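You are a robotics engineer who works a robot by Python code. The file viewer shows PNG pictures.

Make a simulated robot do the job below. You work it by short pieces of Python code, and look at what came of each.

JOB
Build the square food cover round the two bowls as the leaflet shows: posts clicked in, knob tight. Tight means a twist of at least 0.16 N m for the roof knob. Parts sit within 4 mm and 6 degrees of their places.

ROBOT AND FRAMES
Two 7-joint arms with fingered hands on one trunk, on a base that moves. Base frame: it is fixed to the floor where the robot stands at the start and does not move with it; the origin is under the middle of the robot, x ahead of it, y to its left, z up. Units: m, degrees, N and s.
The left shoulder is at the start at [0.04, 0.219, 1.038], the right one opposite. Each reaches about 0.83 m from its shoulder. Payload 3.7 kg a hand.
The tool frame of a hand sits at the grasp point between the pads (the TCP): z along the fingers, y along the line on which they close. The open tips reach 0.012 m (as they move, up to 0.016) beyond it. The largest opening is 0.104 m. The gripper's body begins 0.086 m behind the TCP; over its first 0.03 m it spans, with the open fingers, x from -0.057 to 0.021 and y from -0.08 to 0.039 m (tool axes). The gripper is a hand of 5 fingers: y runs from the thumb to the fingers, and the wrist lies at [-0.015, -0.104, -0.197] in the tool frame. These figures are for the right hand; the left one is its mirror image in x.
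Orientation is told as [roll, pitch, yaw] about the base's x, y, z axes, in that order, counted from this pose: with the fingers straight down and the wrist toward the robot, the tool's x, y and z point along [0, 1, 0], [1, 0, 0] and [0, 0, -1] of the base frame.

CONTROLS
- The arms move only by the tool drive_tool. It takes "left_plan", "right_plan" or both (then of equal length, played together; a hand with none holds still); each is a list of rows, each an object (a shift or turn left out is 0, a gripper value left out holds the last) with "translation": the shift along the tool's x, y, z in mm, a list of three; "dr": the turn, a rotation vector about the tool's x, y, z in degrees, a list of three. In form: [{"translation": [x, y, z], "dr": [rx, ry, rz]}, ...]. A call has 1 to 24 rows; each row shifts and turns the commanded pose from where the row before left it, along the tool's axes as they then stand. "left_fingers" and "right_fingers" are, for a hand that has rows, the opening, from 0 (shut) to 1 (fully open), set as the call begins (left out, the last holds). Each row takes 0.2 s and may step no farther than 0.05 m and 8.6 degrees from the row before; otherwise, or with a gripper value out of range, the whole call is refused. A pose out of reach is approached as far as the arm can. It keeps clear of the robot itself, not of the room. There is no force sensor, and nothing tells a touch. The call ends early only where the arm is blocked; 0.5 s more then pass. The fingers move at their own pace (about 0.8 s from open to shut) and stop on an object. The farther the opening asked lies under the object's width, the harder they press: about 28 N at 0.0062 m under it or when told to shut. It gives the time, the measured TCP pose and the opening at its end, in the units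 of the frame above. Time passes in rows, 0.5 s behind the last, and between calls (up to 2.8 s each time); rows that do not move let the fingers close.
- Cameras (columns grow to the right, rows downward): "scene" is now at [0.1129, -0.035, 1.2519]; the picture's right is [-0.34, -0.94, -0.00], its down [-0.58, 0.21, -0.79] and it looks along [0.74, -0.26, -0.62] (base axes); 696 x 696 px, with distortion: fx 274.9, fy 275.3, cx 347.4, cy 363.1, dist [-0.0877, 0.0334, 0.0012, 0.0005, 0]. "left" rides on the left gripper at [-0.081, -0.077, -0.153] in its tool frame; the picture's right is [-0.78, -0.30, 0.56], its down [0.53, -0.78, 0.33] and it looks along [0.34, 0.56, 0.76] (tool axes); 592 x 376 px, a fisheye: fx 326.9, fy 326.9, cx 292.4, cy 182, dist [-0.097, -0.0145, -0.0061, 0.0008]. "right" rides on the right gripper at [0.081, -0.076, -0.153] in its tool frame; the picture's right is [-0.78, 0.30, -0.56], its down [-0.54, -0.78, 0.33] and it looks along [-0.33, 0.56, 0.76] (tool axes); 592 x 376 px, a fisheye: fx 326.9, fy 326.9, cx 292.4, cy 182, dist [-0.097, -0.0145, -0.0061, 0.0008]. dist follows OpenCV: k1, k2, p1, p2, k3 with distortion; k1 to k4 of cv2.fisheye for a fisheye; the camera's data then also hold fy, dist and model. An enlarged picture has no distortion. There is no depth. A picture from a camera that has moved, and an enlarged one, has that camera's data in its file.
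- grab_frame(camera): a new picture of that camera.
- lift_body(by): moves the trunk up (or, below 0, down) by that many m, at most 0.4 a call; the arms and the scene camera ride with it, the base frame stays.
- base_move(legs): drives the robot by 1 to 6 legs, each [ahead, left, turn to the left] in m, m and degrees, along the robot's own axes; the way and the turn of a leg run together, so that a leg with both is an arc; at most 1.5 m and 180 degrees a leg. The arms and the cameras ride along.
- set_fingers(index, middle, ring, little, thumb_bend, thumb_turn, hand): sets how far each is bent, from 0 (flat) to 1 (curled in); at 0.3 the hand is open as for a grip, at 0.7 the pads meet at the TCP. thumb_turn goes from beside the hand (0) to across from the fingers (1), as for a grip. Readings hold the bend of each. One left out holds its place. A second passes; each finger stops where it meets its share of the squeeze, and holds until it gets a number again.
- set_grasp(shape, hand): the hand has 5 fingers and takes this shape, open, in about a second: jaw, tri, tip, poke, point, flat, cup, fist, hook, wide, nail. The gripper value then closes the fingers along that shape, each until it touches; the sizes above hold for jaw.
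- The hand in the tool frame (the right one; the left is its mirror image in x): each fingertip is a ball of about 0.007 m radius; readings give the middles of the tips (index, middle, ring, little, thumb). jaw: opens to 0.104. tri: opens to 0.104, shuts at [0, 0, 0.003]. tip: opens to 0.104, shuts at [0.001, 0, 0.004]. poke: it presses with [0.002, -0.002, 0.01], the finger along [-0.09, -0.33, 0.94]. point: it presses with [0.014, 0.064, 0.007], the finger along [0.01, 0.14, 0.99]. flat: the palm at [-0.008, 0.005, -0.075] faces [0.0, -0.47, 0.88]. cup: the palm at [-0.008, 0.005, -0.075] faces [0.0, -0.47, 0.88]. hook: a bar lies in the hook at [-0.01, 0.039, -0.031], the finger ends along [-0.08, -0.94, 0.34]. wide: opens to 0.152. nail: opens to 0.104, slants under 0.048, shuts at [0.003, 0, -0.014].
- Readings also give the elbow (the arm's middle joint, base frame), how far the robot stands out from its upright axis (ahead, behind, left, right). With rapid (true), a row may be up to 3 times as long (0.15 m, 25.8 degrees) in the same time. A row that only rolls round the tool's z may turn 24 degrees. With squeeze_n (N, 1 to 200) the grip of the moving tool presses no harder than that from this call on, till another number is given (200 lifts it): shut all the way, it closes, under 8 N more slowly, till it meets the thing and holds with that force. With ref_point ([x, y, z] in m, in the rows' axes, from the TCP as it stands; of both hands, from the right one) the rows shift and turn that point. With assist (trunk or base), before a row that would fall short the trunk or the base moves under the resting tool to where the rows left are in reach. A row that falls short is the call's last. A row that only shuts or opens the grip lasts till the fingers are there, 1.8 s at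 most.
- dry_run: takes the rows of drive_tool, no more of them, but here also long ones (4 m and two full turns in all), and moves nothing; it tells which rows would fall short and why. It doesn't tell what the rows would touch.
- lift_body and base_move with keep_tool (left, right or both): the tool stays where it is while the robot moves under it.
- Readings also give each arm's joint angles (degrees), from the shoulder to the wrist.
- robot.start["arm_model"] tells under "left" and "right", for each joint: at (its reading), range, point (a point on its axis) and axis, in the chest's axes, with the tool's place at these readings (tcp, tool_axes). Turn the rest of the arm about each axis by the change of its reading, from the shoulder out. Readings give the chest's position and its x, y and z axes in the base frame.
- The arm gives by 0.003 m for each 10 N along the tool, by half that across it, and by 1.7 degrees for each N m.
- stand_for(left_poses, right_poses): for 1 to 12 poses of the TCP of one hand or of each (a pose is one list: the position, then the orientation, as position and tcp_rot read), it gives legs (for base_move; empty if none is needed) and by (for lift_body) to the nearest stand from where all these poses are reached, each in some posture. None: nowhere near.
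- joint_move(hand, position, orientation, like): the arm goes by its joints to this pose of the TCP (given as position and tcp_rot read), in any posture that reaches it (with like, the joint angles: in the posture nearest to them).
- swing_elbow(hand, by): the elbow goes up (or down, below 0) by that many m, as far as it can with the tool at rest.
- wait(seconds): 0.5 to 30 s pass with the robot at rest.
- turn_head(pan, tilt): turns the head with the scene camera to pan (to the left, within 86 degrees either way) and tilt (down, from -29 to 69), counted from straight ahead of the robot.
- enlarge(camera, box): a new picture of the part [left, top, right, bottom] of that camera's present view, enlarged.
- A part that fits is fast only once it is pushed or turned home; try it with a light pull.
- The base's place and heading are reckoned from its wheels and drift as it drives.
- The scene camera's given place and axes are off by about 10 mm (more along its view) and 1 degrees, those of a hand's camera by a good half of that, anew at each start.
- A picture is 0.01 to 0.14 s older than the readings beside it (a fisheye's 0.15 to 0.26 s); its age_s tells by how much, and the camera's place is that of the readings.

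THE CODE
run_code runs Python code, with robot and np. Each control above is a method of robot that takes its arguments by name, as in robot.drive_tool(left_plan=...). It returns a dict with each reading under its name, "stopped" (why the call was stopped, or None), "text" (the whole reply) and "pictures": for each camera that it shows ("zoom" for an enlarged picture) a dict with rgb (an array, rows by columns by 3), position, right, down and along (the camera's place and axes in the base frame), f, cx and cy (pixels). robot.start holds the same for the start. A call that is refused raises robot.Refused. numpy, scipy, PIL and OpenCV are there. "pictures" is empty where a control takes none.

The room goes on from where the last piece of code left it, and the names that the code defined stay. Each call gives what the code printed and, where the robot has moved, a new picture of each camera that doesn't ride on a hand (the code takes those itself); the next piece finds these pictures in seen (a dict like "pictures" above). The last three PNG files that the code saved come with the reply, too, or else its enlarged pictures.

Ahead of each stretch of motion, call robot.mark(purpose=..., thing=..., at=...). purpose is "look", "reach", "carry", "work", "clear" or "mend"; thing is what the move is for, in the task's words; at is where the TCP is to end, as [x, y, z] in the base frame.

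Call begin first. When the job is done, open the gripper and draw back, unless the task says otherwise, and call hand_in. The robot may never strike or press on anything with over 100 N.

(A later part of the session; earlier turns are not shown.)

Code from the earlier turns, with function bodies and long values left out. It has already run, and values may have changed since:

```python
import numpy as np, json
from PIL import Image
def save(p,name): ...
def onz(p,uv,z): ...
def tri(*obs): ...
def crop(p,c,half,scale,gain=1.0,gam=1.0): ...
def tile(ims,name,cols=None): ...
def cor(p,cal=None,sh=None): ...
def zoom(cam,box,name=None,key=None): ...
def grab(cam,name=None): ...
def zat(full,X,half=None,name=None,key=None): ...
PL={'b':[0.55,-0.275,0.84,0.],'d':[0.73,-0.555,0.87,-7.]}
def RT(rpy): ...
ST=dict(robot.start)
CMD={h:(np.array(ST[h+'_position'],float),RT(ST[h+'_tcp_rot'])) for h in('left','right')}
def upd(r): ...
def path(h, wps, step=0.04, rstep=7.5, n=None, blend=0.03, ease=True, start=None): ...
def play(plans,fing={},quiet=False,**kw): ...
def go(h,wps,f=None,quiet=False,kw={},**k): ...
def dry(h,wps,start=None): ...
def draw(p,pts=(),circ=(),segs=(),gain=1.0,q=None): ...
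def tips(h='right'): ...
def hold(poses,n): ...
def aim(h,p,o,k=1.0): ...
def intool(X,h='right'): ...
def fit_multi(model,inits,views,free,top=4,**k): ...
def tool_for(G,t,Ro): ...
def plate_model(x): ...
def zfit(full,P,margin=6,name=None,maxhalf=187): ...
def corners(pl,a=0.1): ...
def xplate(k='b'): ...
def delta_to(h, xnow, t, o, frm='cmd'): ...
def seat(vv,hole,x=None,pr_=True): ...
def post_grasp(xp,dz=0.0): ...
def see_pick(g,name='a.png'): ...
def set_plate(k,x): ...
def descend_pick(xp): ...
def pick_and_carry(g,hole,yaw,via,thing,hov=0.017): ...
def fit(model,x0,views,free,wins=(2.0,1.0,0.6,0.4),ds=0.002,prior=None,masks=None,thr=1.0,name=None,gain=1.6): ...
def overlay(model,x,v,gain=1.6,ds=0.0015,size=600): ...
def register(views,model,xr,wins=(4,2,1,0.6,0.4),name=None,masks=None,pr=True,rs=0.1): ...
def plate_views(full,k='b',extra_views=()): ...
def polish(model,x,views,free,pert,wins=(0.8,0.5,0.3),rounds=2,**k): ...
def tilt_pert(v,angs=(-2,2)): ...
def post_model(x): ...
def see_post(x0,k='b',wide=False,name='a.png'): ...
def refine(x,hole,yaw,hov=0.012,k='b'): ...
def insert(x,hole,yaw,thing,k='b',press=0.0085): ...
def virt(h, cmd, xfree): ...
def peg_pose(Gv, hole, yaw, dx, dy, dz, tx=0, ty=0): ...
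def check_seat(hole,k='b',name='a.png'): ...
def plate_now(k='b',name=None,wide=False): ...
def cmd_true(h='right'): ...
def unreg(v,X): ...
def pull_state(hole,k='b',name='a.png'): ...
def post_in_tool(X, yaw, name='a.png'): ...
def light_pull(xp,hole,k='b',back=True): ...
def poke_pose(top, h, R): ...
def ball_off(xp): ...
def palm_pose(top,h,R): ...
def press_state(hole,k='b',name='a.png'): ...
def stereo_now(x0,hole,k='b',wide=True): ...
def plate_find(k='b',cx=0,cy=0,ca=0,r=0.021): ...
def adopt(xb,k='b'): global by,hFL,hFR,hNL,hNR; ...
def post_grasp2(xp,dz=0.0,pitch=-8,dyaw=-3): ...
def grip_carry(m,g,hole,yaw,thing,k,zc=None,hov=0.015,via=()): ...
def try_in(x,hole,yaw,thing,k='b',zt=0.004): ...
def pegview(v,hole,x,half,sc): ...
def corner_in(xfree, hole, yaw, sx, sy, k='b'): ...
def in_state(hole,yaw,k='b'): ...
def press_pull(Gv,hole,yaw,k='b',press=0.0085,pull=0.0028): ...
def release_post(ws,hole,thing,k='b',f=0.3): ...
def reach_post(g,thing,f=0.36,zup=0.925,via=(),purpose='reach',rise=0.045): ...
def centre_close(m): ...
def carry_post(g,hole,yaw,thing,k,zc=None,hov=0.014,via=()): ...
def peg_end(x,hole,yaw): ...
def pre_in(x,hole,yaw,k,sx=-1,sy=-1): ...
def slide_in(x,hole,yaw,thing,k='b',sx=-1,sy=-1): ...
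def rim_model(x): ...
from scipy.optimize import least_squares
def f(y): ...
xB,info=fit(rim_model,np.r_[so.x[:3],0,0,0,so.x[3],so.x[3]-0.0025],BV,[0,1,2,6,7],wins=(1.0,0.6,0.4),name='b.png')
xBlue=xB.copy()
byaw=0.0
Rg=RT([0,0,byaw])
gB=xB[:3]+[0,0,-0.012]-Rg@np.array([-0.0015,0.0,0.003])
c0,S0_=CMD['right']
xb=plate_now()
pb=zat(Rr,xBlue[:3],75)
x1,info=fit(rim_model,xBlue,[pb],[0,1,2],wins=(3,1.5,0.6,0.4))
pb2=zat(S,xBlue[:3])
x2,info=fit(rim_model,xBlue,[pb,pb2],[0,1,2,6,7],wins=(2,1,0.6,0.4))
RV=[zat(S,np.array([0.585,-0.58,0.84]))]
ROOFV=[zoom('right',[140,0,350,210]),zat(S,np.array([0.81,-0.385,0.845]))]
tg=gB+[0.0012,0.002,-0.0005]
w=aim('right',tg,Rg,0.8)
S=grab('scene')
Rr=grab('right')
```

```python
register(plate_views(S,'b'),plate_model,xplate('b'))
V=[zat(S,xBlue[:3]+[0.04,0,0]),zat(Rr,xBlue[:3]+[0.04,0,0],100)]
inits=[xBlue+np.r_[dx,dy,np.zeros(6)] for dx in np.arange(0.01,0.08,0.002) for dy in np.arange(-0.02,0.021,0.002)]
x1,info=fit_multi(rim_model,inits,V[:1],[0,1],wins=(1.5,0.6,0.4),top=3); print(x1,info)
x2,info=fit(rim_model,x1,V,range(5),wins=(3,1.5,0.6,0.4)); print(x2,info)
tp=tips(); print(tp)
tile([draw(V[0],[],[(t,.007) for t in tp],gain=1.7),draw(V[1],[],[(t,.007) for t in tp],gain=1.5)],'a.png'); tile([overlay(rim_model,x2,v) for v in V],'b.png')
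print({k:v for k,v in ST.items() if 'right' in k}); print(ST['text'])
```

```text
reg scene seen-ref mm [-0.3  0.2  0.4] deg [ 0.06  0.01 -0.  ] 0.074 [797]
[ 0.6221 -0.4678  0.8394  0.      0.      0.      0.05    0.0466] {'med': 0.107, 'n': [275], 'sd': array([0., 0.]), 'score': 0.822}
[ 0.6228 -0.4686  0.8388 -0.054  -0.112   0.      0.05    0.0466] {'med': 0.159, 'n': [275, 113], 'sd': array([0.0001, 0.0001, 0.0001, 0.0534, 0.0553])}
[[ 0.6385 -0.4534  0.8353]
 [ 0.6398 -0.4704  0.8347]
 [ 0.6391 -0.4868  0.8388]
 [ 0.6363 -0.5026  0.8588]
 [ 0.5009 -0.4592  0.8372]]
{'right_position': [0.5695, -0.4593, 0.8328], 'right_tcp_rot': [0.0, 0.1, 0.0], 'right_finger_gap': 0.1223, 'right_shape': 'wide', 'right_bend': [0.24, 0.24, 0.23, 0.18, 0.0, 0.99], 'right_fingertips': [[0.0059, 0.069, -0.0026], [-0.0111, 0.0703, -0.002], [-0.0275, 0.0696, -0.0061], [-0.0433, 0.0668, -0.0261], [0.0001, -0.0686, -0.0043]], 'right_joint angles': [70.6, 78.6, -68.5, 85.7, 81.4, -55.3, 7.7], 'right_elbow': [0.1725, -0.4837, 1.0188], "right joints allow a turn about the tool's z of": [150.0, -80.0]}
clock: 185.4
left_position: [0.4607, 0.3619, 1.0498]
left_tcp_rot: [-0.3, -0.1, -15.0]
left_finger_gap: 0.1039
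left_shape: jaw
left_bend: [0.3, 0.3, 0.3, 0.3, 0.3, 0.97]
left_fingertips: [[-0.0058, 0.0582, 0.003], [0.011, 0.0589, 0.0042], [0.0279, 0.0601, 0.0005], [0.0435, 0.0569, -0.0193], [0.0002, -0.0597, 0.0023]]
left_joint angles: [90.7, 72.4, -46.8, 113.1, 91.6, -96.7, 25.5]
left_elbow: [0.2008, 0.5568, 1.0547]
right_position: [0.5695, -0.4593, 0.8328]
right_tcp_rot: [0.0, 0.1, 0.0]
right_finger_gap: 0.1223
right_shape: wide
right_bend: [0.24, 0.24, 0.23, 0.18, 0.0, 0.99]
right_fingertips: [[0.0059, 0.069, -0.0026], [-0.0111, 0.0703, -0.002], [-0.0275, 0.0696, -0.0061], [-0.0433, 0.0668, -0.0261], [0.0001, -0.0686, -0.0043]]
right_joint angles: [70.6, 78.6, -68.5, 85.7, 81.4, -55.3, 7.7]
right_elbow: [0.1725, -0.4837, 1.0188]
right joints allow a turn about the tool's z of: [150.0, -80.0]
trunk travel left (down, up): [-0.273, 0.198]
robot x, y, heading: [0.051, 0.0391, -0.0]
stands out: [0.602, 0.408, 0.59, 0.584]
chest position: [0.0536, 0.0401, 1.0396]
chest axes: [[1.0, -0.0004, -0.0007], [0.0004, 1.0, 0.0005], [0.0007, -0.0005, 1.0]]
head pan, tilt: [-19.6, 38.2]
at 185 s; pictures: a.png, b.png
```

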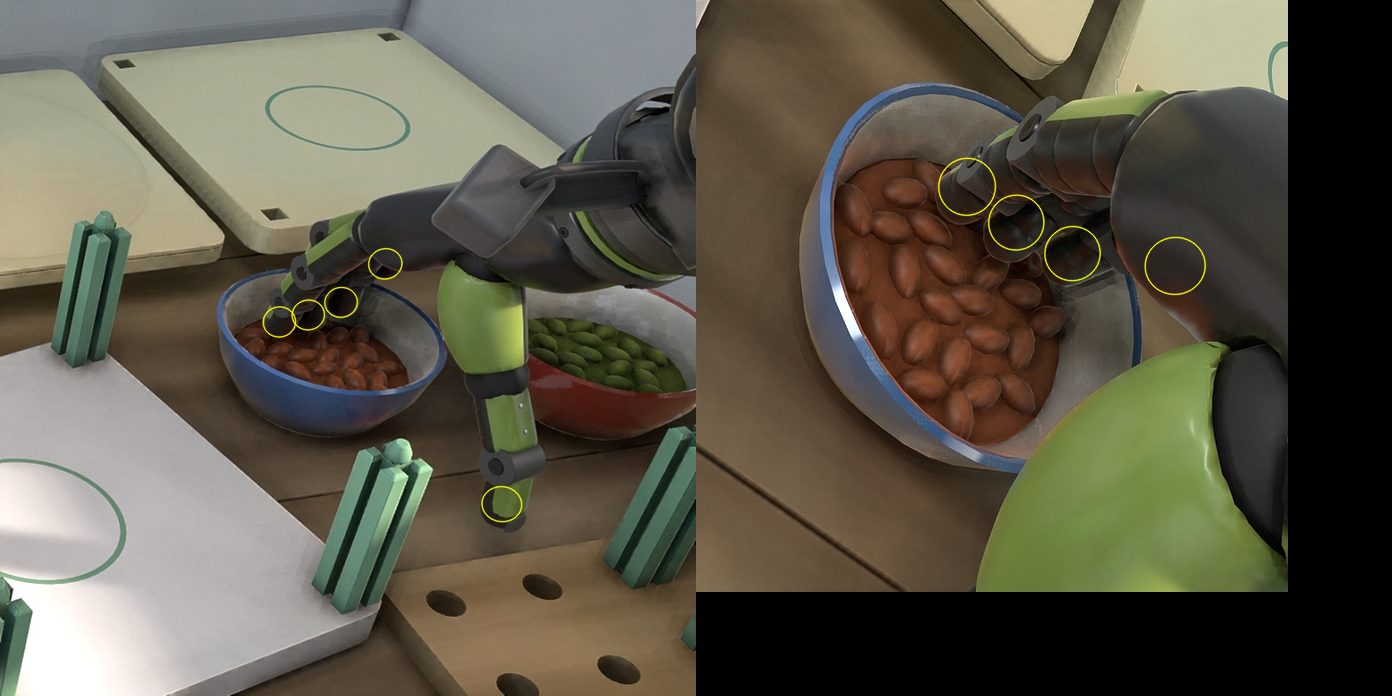

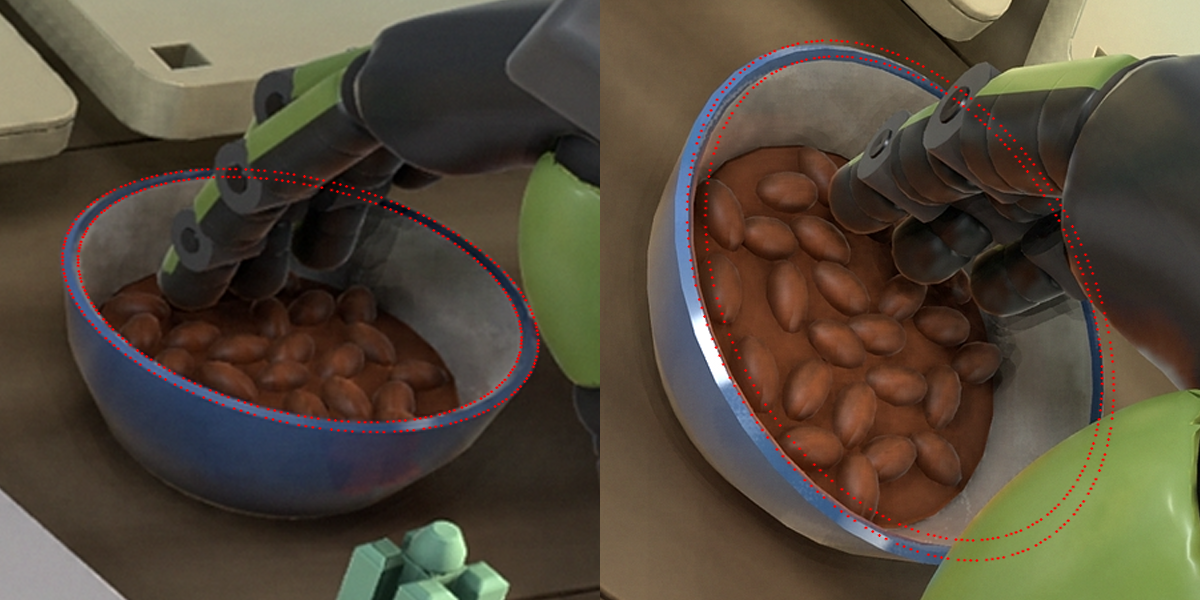

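```python
xBlue=np.r_[0.6222,-0.468,0.8395,0,0,0,0.0499,0.0465]
pk=[(245,335),(280,301),(420,312),(481,378),(440,417),(310,401)]
for z in (0.8395,0.843,0.847):
    def f(y): return [np.hypot(*(onz(cor(RV[0]),u,z)[:2]-y[:2]))-y[2] for u in pk]
    so=least_squares(f,[0.59,-0.58,0.05]); x1,info=fit(rim_model,np.r_[so.x[:2],z,0,0,0,so.x[2],so.x[2]-0.0034],RV,[0,1,6,7],wins=(1.0,0.6,0.4)); print(z,x1,info['med'])
    if z==0.843: xRed=x1.copy()
pr=zat(Rr,xRed[:3]+[-0.03,0,0],80); x2,info=fit(rim_model,xRed,RV+[pr],[0,1,2,6,7],wins=(3,2,1.0,0.6,0.4),name='a.png'); print(x2,info)
xd,info=fit(plate_model,xplate('d'),[zfit(S,corners(PL['d']))],[0,1,5],wins=(4,2,1,0.6,0.4),name='b.png'); print(xd[:6],info)
for u in [(215,498),(592,452),(430,268)]: print([onz(cor(ROOFV[1]),u,z).round(4) for z in (0.832,0.8365)])
print(tri((cor(ROOFV[1]),(341,328)),(cor(ROOFV[0]),(1088-696,151))),tri((cor(ROOFV[1]),(340,350)),(cor(ROOFV[0]),(1080-696,170))))
```

```text
0.8395 [ 0.5806 -0.5872  0.8395  0.      0.      0.      0.0501  0.0466] 0.107
0.843 [ 0.577  -0.5822  0.843   0.      0.      0.      0.0497  0.0462] 0.108
0.847 [ 0.573  -0.5765  0.847   0.      0.      0.      0.0492  0.0458] 0.106
[ 0.5809 -0.5876  0.8392  0.      0.      0.      0.0501  0.0467] {'med': 0.127, 'n': [264, 77], 'sd': array([0.0001, 0.0002, 0.0002, 0.    , 0.0001])}
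[ 0.7913 -0.5983  0.8407  0.      0.     -6.02  ] {'med': 0.117, 'n': [716], 'sd': array([0.    , 0.    , 0.0242])}
[array([ 0.7259, -0.2772,  0.832 ]), array([ 0.7199, -0.2742,  0.8365])]
[array([ 0.7052, -0.4677,  0.832 ]), array([ 0.6994, -0.4626,  0.8365])]
[array([ 0.9064, -0.4933,  0.832 ]), array([ 0.8984, -0.488 ,  0.8365])]
(array([ 0.814 , -0.3845,  0.8578]), [0.2, 0.2]) (array([ 0.8158, -0.3864,  0.8447]), [0.6, 0.6])
at 185 s; pictures: a.png, b.png
```

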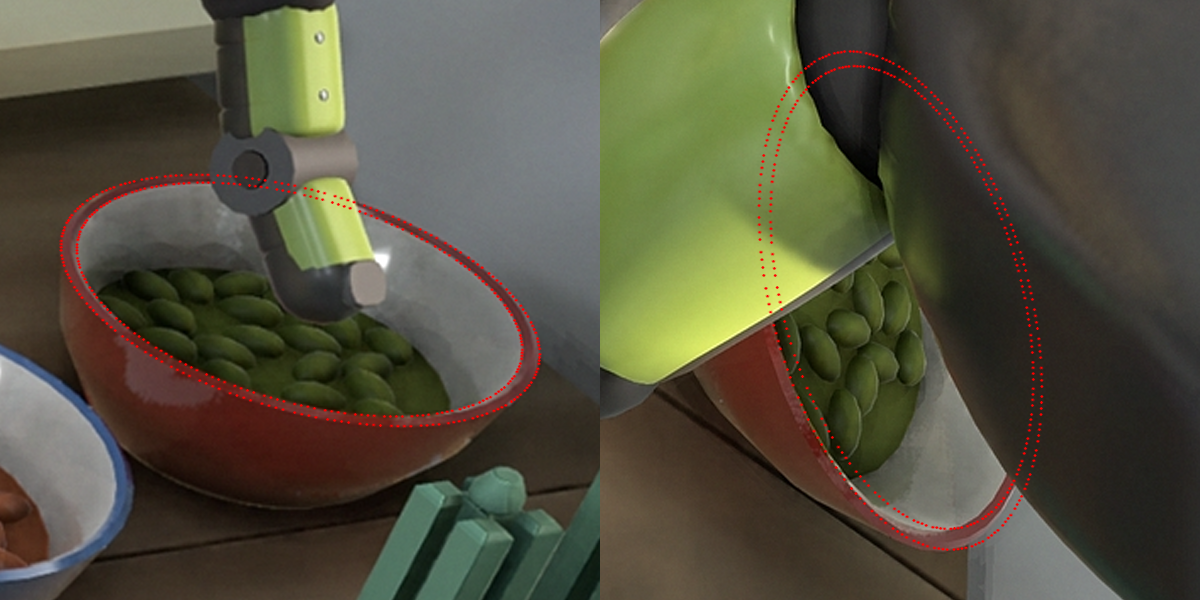

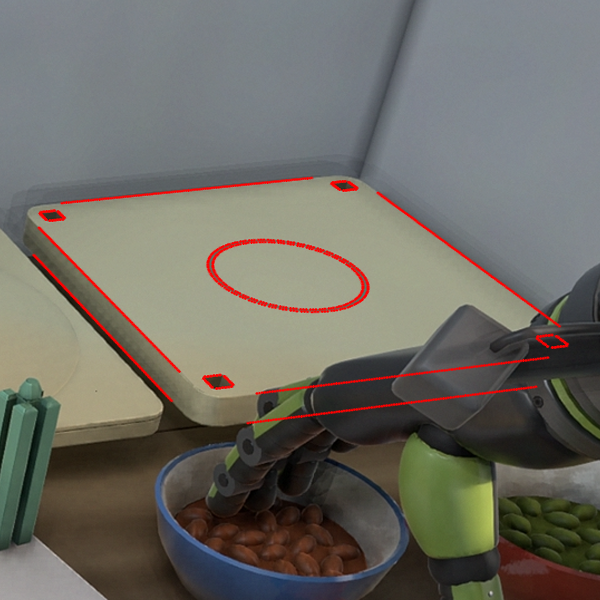

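```python
Rg=RT([0,0,-42]); gB=xBlue[:3]+[0,0,-0.012]-Rg@np.array([-0.0015,0.0,0.003])+[0.001,0.001,-0.0005]
robot.mark(purpose='mend',thing='blue bowl',at=[float(v) for v in gB])
c0,S0_=CMD['right']; off=np.array([0.0035,-0.0005,0.0])
wps=[(c0+[0,0,0.036],S0_),(np.r_[gB[:2],0.868]-off,Rg),(np.r_[gB[:2],0.857]-off,Rg)]
dry('right',wps+[(gB,Rg),(gB+[0,0,0.11],Rg),(np.r_[PL['b'][:2],0.94],RT([0,0,-30])),(np.r_[PL['b'][:2],0.845],RT([0,0,-30]))])
up=path('right',wps[:1],step=0.018,ease=False)
play({'right':hold(up+path('right',wps[1:],start=up[-1],step=0.02,blend=0.01),3)})
S=grab('scene'); Rr=grab('right'); V=[zat(S,xBlue[:3]),zat(Rr,xBlue[:3],110)]
x1,info=fit(rim_model,xBlue,V[:1],[0,1],wins=(2,1,0.6,0.4)); x2,info2=fit(rim_model,xBlue,V[1:],[0,1],wins=(4,2,1,0.6,0.4)); print('scene',x1[:3],'hand',x2[:3],'in tool',intool(x2[:3])*1e3, ST['right_fingertips'])
tp=tips(); tile([draw(V[0],[],[(t,.007) for t in tp],gain=1.7),draw(V[1],[],[(t,.007) for t in tp],gain=1.5)],'a.png')
```

```text
every row is in reach
right fingertips at the last pose, as now bent (base frame): [[0.634, -0.319, 0.848], [0.626, -0.334, 0.847], [0.618, -0.349, 0.851], [0.608, -0.36, 0.871], [0.51, -0.254, 0.849]]
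t=188.8 right pos [ 0.6211 -0.467   0.8568] rot [0.0, 0.2, -42.0] gap 0.1226 | meas-cmd mm [ 0.4 -1.6 -0.2] deg [0.13 0.15 0.  ] stopped None
scene [ 0.6219 -0.4679  0.8395] hand [ 0.6231 -0.4673  0.8395] in tool [ 1.1358  1.7382 17.294 ] [[0.0059, 0.069, -0.0026], [-0.0111, 0.0703, -0.002], [-0.0275, 0.0696, -0.0061], [-0.0433, 0.0668, -0.0261], [0.0001, -0.0686, -0.0043]]
at 189 s; pictures: scene, a.png
```

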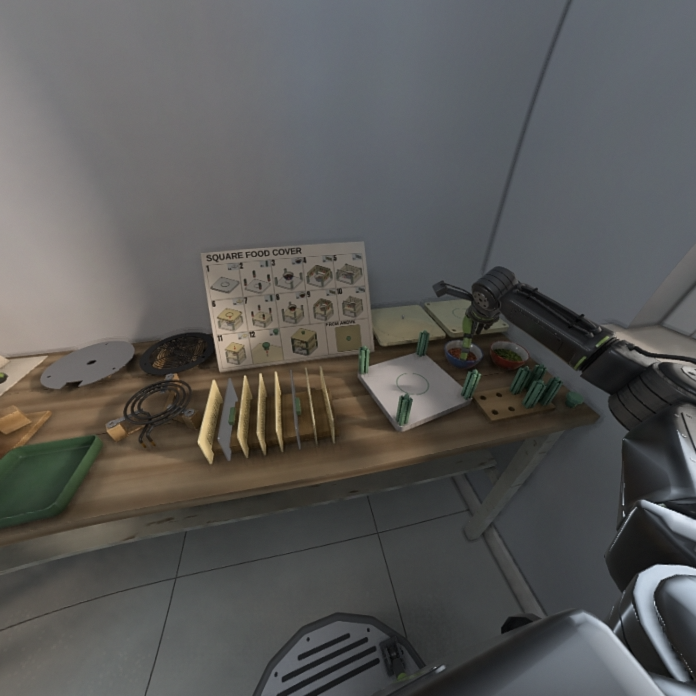

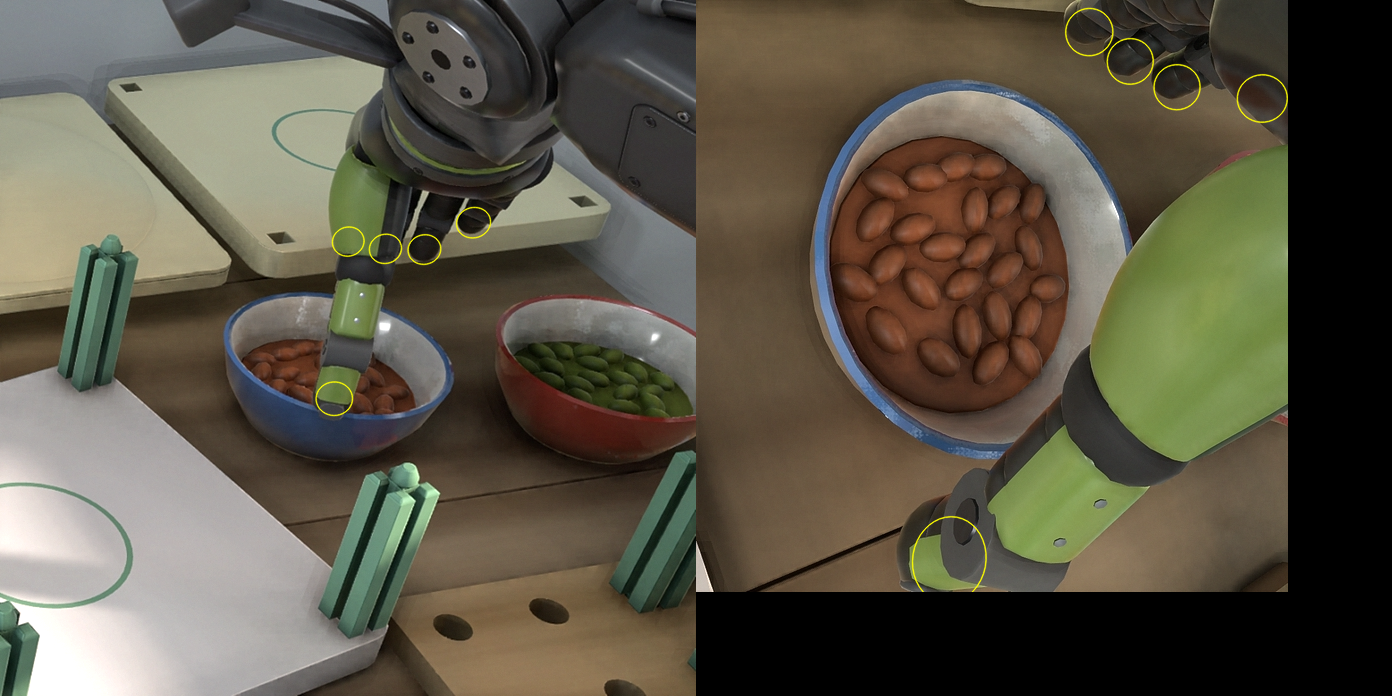

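```python
c0,S0_=CMD['right']; c1=c0+S0_@(intool(x2[:3])-np.array([-0.0015,0,-0.009]))
play({'right':path('right',[(c1,S0_)],step=0.008)})
S=grab('scene'); x1,info=fit(rim_model,xBlue,[zat(S,xBlue[:3])],[0,1],wins=(2,1,0.6,0.4)); print(x1[:3],info['med'])
if np.linalg.norm(x1[:2]-xBlue[:2])<0.002:
    play({'right':[CMD['right']]},{'right':0.54},squeeze_n=10); print(ST['right_fingertips'])
S=grab('scene'); Rr=grab('right'); V=[zat(S,xBlue[:3]),zat(Rr,xBlue[:3],125)]
x1,info=fit(rim_model,xBlue,V[:1],[0,1,3,4],wins=(3,2,1,0.6,0.4)); print(x1[:5],info['med'])
tp=tips(); tile([draw(V[0],[],[(t,.007) for t in tp],gain=1.7),draw(V[1],[],[(t,.007) for t in tp],gain=1.5)],'a.png')
```

```text
t=190.2 right pos [ 0.6255 -0.4642  0.8301] rot [0.0, 0.2, -42.0] gap 0.1226 | meas-cmd mm [ 1.7  0.4 -0.6] deg [0.13 0.15 0.  ] stopped None
[ 0.622  -0.4679  0.8395] 0.152
t=191.3 right pos [ 0.6253 -0.466   0.8299] rot [0.1, 0.2, -42.0] gap 0.0901 | meas-cmd mm [ 1.5 -1.4 -0.8] deg [ 0.21  0.08 -0.  ] stopped None
[[0.0052, 0.0533, 0.0046], [-0.0112, 0.0501, 0.0047], [-0.0269, 0.0474, 0.0], [-0.0434, 0.0485, -0.0132], [-0.0002, -0.0578, 0.0019]]
[ 0.6229 -0.4686  0.8395 -0.1405 -0.0633] 0.109
at 191 s; pictures: scene, a.png
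```

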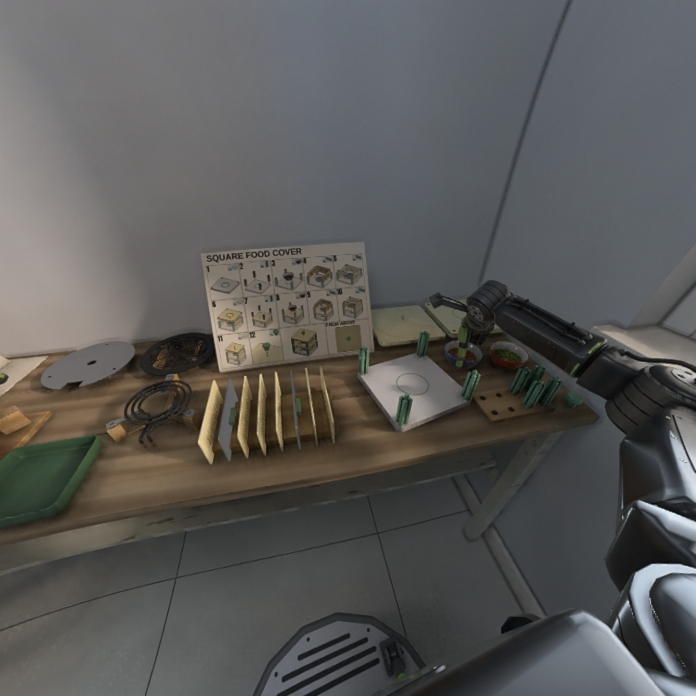

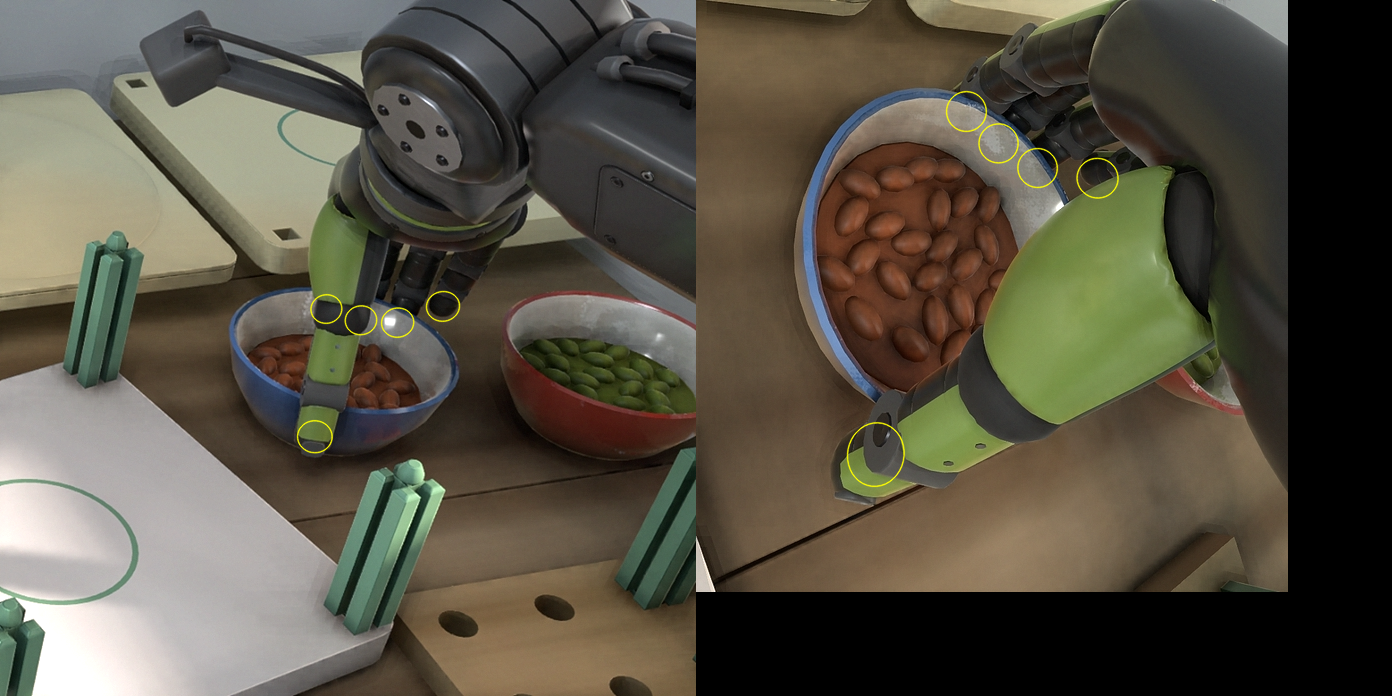

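```python
robot.mark(purpose='carry',thing='blue bowl',at=[PL['b'][0],PL['b'][1],0.846])
c0,S0_=CMD['right']; play({'right':path('right',[(c0+[0,0,0.02],S0_)],step=0.008)})
def see_bowl(x0,k='b',name='a.png',half=125,reg=True,wide=True):
    S=grab('scene'); Rr=grab('right'); V=[zat(S,x0[:3]),zat(Rr,x0[:3],half)]
    if reg:
        register(plate_views(S,k),plate_model,xplate(k)); register(plate_views(Rr,k),plate_model,xplate(k))
    rg=np.arange(-.004,.0041,.002) if wide else (0,)
    inits=[x0+np.r_[dx,dy,dz,np.zeros(5)] for dx in rg for dy in rg for dz in rg]
    out=[]
    for v in V:
        x,info=fit_multi(rim_model,inits,[v],range(5),wins=(2,1,0.6,0.4),top=3); print(v['cam'],x[:5],info['med'],info['score']); out.append(x)
    x,info=fit_multi(rim_model,out,V,range(5),wins=(2,1,0.6,0.4),top=2,name=name); print('both',x[:5],info['med'],info['score'])
    return x,out
x,out=see_bowl(xBlue+np.r_[0.001,-0.001,0.02,np.zeros(5)],reg=False); print(ST['right_fingertips'])
```

```text
t=192.5 right pos [ 0.6267 -0.4657  0.8493] rot [0.1, 0.2, -42.0] gap 0.091 | meas-cmd mm [ 2.9 -1.1 -1.4] deg [ 0.21  0.08 -0.  ] stopped None
scene [ 0.6217 -0.4673  0.8596 -0.5045 -1.3252] 0.08 0.787
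right [ 0.6237 -0.4667  0.8591  0.225  -0.7877] 0.083 0.57
both [ 0.6237 -0.4668  0.8597 -0.864   0.3651] 0.194 0.568
[[0.006, 0.0494, 0.0031], [-0.0107, 0.0498, 0.004], [-0.0278, 0.0461, -0.0004], [-0.0421, 0.0441, -0.013], [-0.0002, -0.0602, 0.0015]]
at 193 s; pictures: scene, a.png
```

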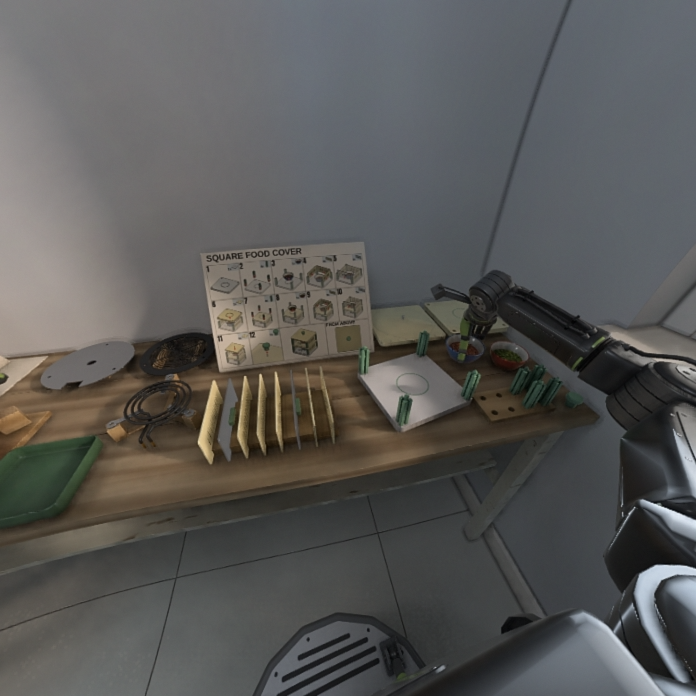

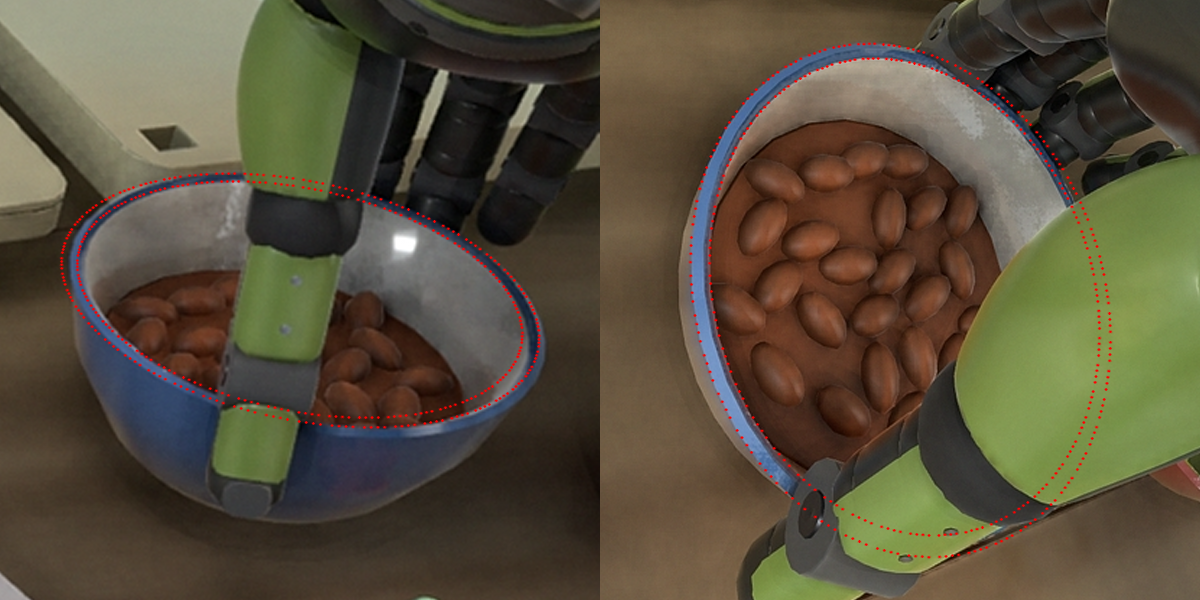

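```python
xb0=out[0].copy(); xb0[3:6]=0; Gb=virt('right',CMD['right'],xb0); C=np.array(PL['b'][:3])
c0,S0_=CMD['right']; w=tool_for(Gb,C+[0,0,0.037+0.009],[0,0,10])
wps=[(np.r_[c0[:2],0.94],S0_),(np.r_[w[0][:2],0.94],w[1]),w]
play({'right':hold(path('right',wps,step=0.022,blend=0.03),2)})
x,out=see_bowl(np.r_[C+[0,0,0.046],0,0,0,xBlue[6:]]); print('bowl - ring',((x[:3]-C)*1e3).round(1))
```

```text
t=196.4 right pos [ 0.5734 -0.2866  0.8571] rot [0.2, 0.1, -31.7] gap 0.094 | meas-cmd mm [ 2.5 -0.9  1.4] deg [ 0.22 -0.02  0.3 ] stopped None
reg scene seen-ref mm [-0.3  0.3  0.4] deg [ 0.04 -0.01  0.04] 0.099 [733]
reg right seen-ref mm [-0.3  0.5  0.1] deg [ 0.02 -0.14  0.01] 0.048 [77, 74, 102, 126, 146, 123, 57, 88]
scene [ 0.5721 -0.2896  0.8651  0.0004 -1.7332] 0.096 0.763
right [ 0.5719 -0.2891  0.8667  0.7411 -0.5909] 0.111 0.564
both [ 0.5728 -0.2903  0.8645  0.1352 -1.8486] 0.124 0.659
bowl - ring [ 3.5 -1.6 45.9]
at 196 s; pictures: scene, a.png
```

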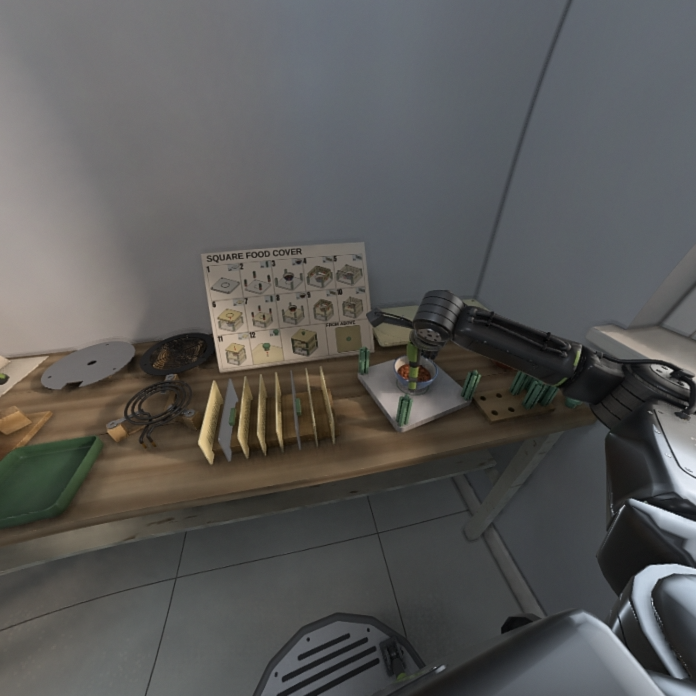

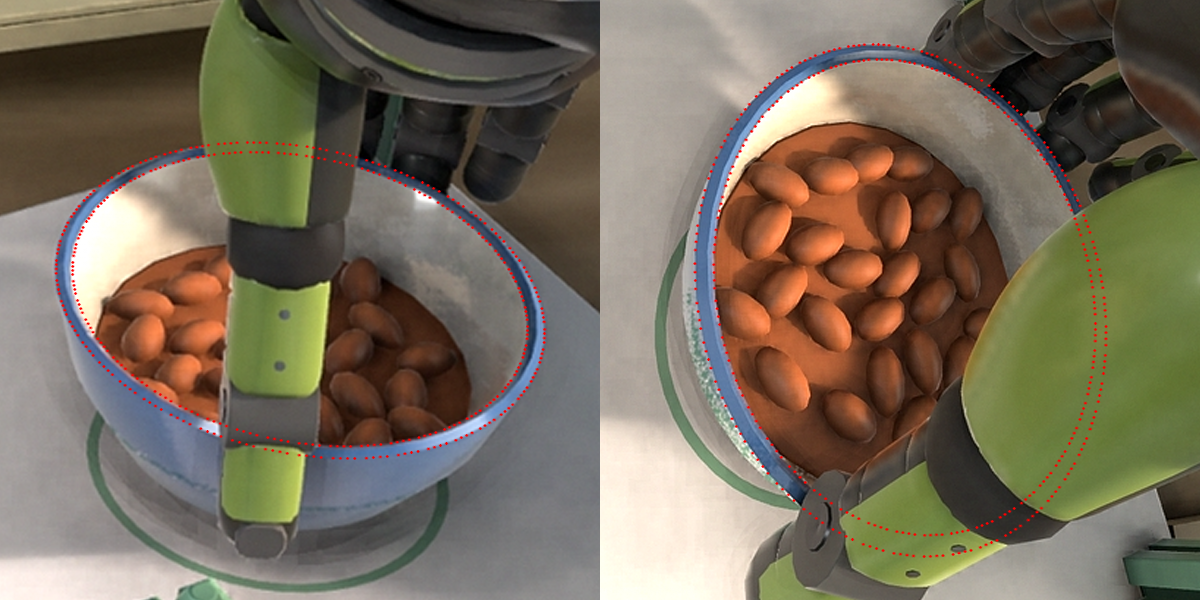

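```python
xv=x.copy(); xv[:3]=(x[:3]*2+out[0][:3])/3; Gb=virt('right',CMD['right'],xv)
w1=tool_for(Gb,C+[0,0,0.0405],[0,0,0]); w2=tool_for(Gb,C+[0,0,0.0358],[0,0,0])
play({'right':[w1,((w1[0]+w2[0])/2,w2[1]),w2]})
x,out=see_bowl(np.r_[C+[0,0,0.037],0,0,0,xBlue[6:]],wide=False); print('bowl - ring',((x[:3]-C)*1e3).round(1))
if np.linalg.norm(x[:2]-C[:2])<0.002 and x[2]-C[2]<0.0385:
    robot.mark(purpose='clear',thing='blue bowl',at=[float(v) for v in w2[0]+[0,0,0.1]])
    play({'right':[w2]*3},{'right':0.8}); print(ST['right_fingertips'])
    x,out=see_bowl(np.r_[C+[0,0,0.037],0,0,0,xBlue[6:]],wide=False,name='b.png'); print('bowl - ring',((x[:3]-C)*1e3).round(1))
```

```text
t=197.2 right pos [ 0.5695 -0.2852  0.8492] rot [-0.9, 1.4, -31.8] gap 0.0912 | meas-cmd mm [ 2.2 -0.9  3.7] deg [ 0.11 -0.18  0.21] stopped None
reg scene seen-ref mm [-0.3  0.1  0.3] deg [0.04 0.01 0.02] 0.092 [703]
reg right seen-ref mm [-0.1  0.4 -2.1] deg [ 0.1  -0.09  0.03] 0.051 [79, 73, 90, 103, 129, 124, 53, 85]
scene [ 0.5706 -0.2897  0.8546 -0.7424 -0.2768] 0.368 0.438
right [ 0.569  -0.2895  0.8556 -0.7316  0.2798] 0.16 0.357
both [ 0.5708 -0.2894  0.8557  1.6595 -1.9716] 0.16 0.528
bowl - ring [ 1.5 -0.7 37.2]
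t=198.6 right pos [ 0.5693 -0.2844  0.8462] rot [-1.2, 1.4, -31.7] gap 0.1213 | meas-cmd mm [ 2.  -0.1  0.7] deg [-0.14 -0.03  0.32] stopped None
[[0.0067, 0.0678, -0.0018], [-0.0123, 0.0685, -0.0004], [-0.028, 0.0687, -0.0055], [-0.0422, 0.0664, -0.0247], [-0.0009, -0.0685, -0.0032]]
reg scene seen-ref mm [-0.2  0.1  0.3] deg [0.04 0.01 0.02] 0.096 [722]
reg right seen-ref mm [-0.1  0.2 -1.8] deg [ 0.04 -0.01  0.07] 0.039 [72, 84, 87, 97, 120, 122, 55, 79]
scene [ 0.5694 -0.2889  0.8557 -0.7001  0.0029] 0.401 0.441
right [ 0.5689 -0.2879  0.8578  0.9718  0.6109] 0.168 0.373
both [ 0.57   -0.2887  0.8573  1.5892  0.4099] 0.18 0.573
bowl - ring [ 0.7 -0.  38.8]
at 199 s; pictures: scene, a.png, b.png
```

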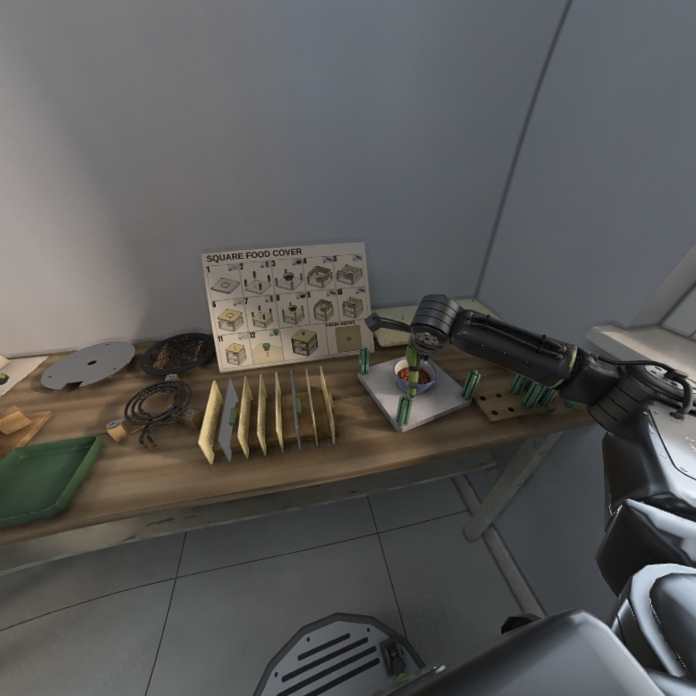

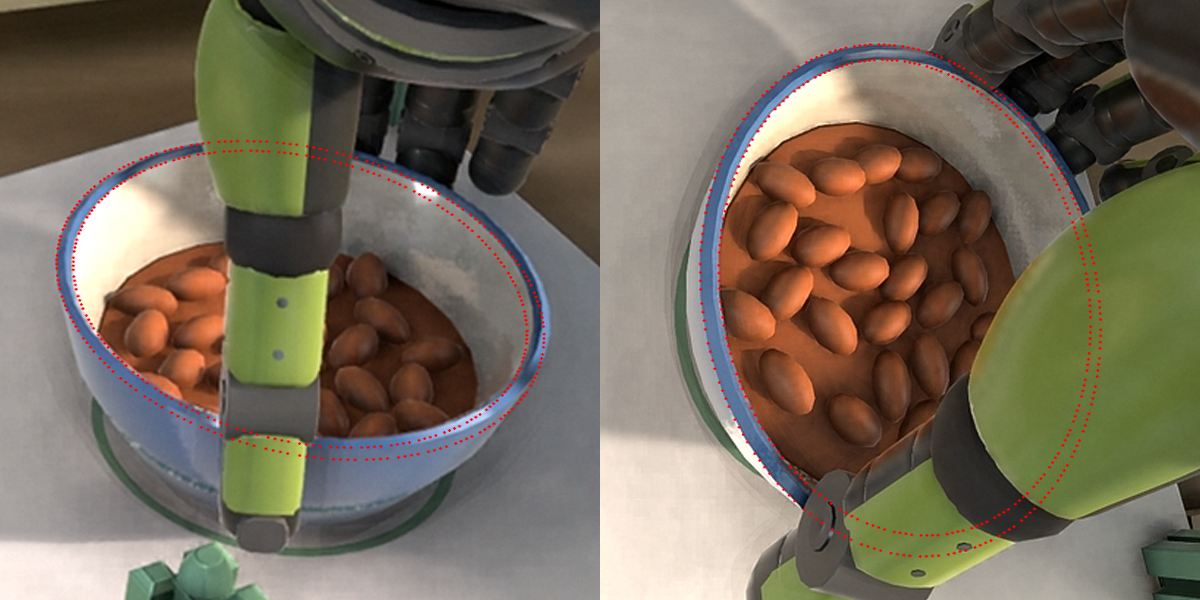

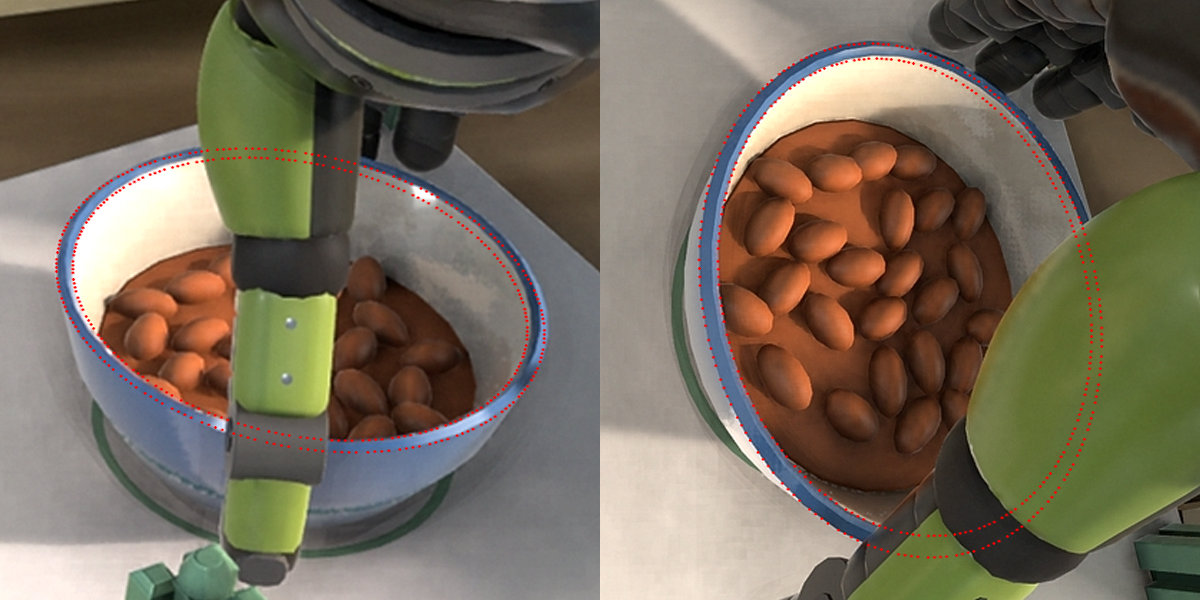

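```python
def bowl_stand(C,k,cams=('scene','right'),name='a.png',h=0.037):
    out=[];V=[]
    for cam in cams:
        F=grab(cam); register(plate_views(F,k),plate_model,xplate(k),pr=False); v=zat(F,C+[0,0,h],None if cam=='scene' else 125); V.append(v)
        inits=[np.r_[C+[dx,dy,h],0,0,0,xBlue[6:]] for dx in np.arange(-.006,.0061,.001) for dy in np.arange(-.006,.0061,.001)]
        x,info=fit_multi(rim_model,inits,[v],[0,1],wins=(1,0.6,0.4),top=4); print(cam,((x[:3]-C)*1e3).round(2),info['med'],info['score']); out.append(x)
    tile([overlay(rim_model,x,v,1.1) for x,v in zip(out,V)],name); return out
out=bowl_stand(C,'b')
```

```text
scene [ 2.9 -2.5 37. ] 0.288 0.654
right [ 1.21 -1.36 37.  ] 0.183 0.513
at 199 s; pictures: a.png
```

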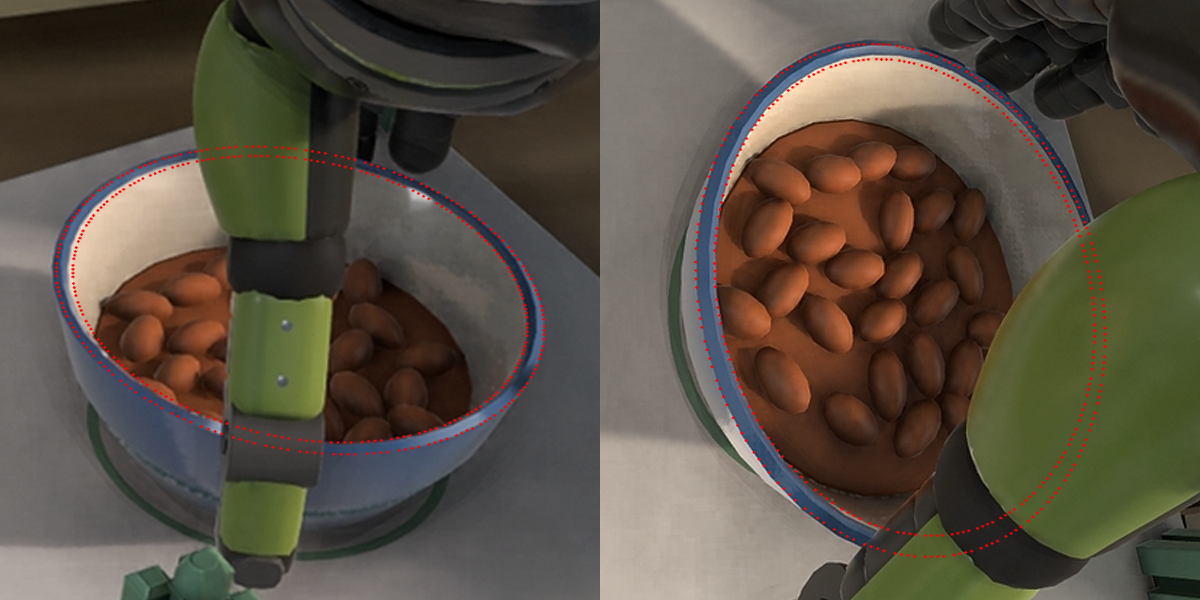

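```python
def bowl_stand(C,k,cams=('scene','right'),name='a.png',hs=(0.037,0.038,0.039,0.04,0.041)):
    V=[]
    for cam in cams:
        F=grab(cam); register(plate_views(F,k),plate_model,xplate(k),pr=False); V.append(zat(F,C+[0,0,0.039],None if cam=='scene' else 125))
    inits=[np.r_[C+[dx,dy,h],0,0,0,xBlue[6:]] for dx in np.arange(-.005,.0051,.001) for dy in np.arange(-.005,.0051,.001) for h in hs]
    x,info=fit_multi(rim_model,inits,V,[0,1,2] if len(V)>1 else [0,1],wins=(1,0.6,0.4),top=6); print(((x[:3]-C)*1e3).round(2),info['med'],info['score'])
    x1,info=fit(rim_model,x,V,range(5),wins=(0.6,0.4)); print(((x1[:3]-C)*1e3).round(2),x1[3:5],info['med'])
    tile([overlay(rim_model,x,v,1.1) for v in V],name); return x
x=bowl_stand(C,'b')
```

```text
[ 0.73 -0.14 39.86] 0.102 0.667
[ 0.78 -0.21 39.76] [-0.0812 -0.1646] 0.081
at 199 s; pictures: a.png
```

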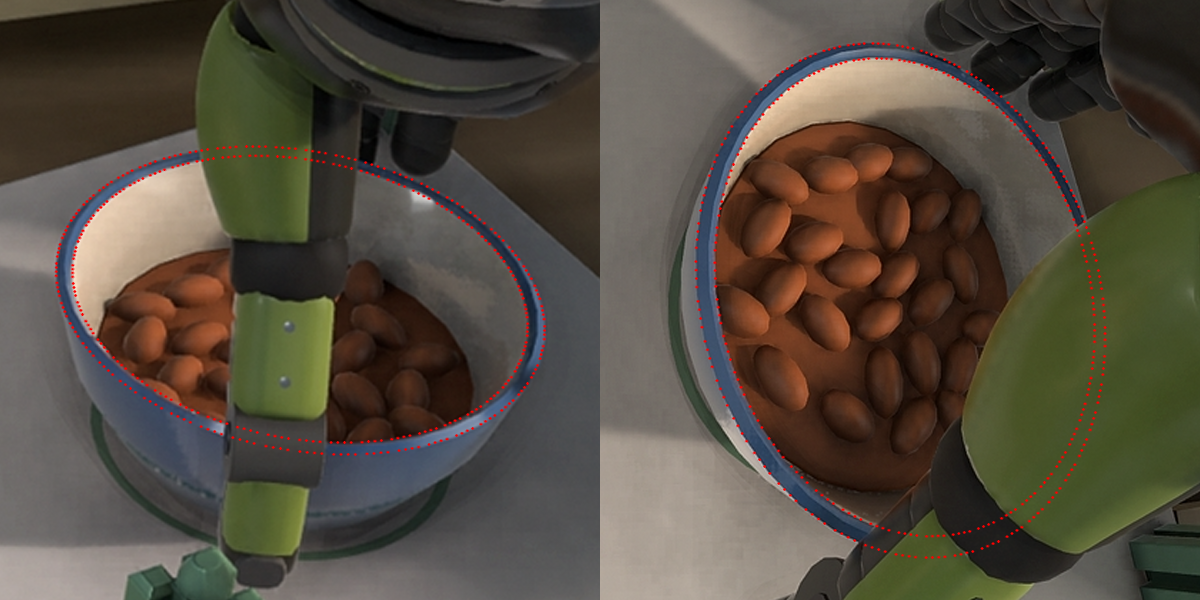

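```python
BH=0.04
S=grab('scene'); register(plate_views(S,'b'),plate_model,xplate('b'))
PV=[zoom('scene',[190,355,306,471]),zoom('scene',[245,350,361,466])]
save(PV[0],'a.png'); save(PV[1],'b.png')
L1=zoom('scene',[262,240,378,356]); Image.fromarray(crop(L1,(430,280),260,2.2,1.5)).save('c.png')
```

```text
reg scene seen-ref mm [-0.2  0.1  0.3] deg [0.03 0.   0.03] 0.101 [712]
at 199 s; pictures: a.png, b.png, c.png
```

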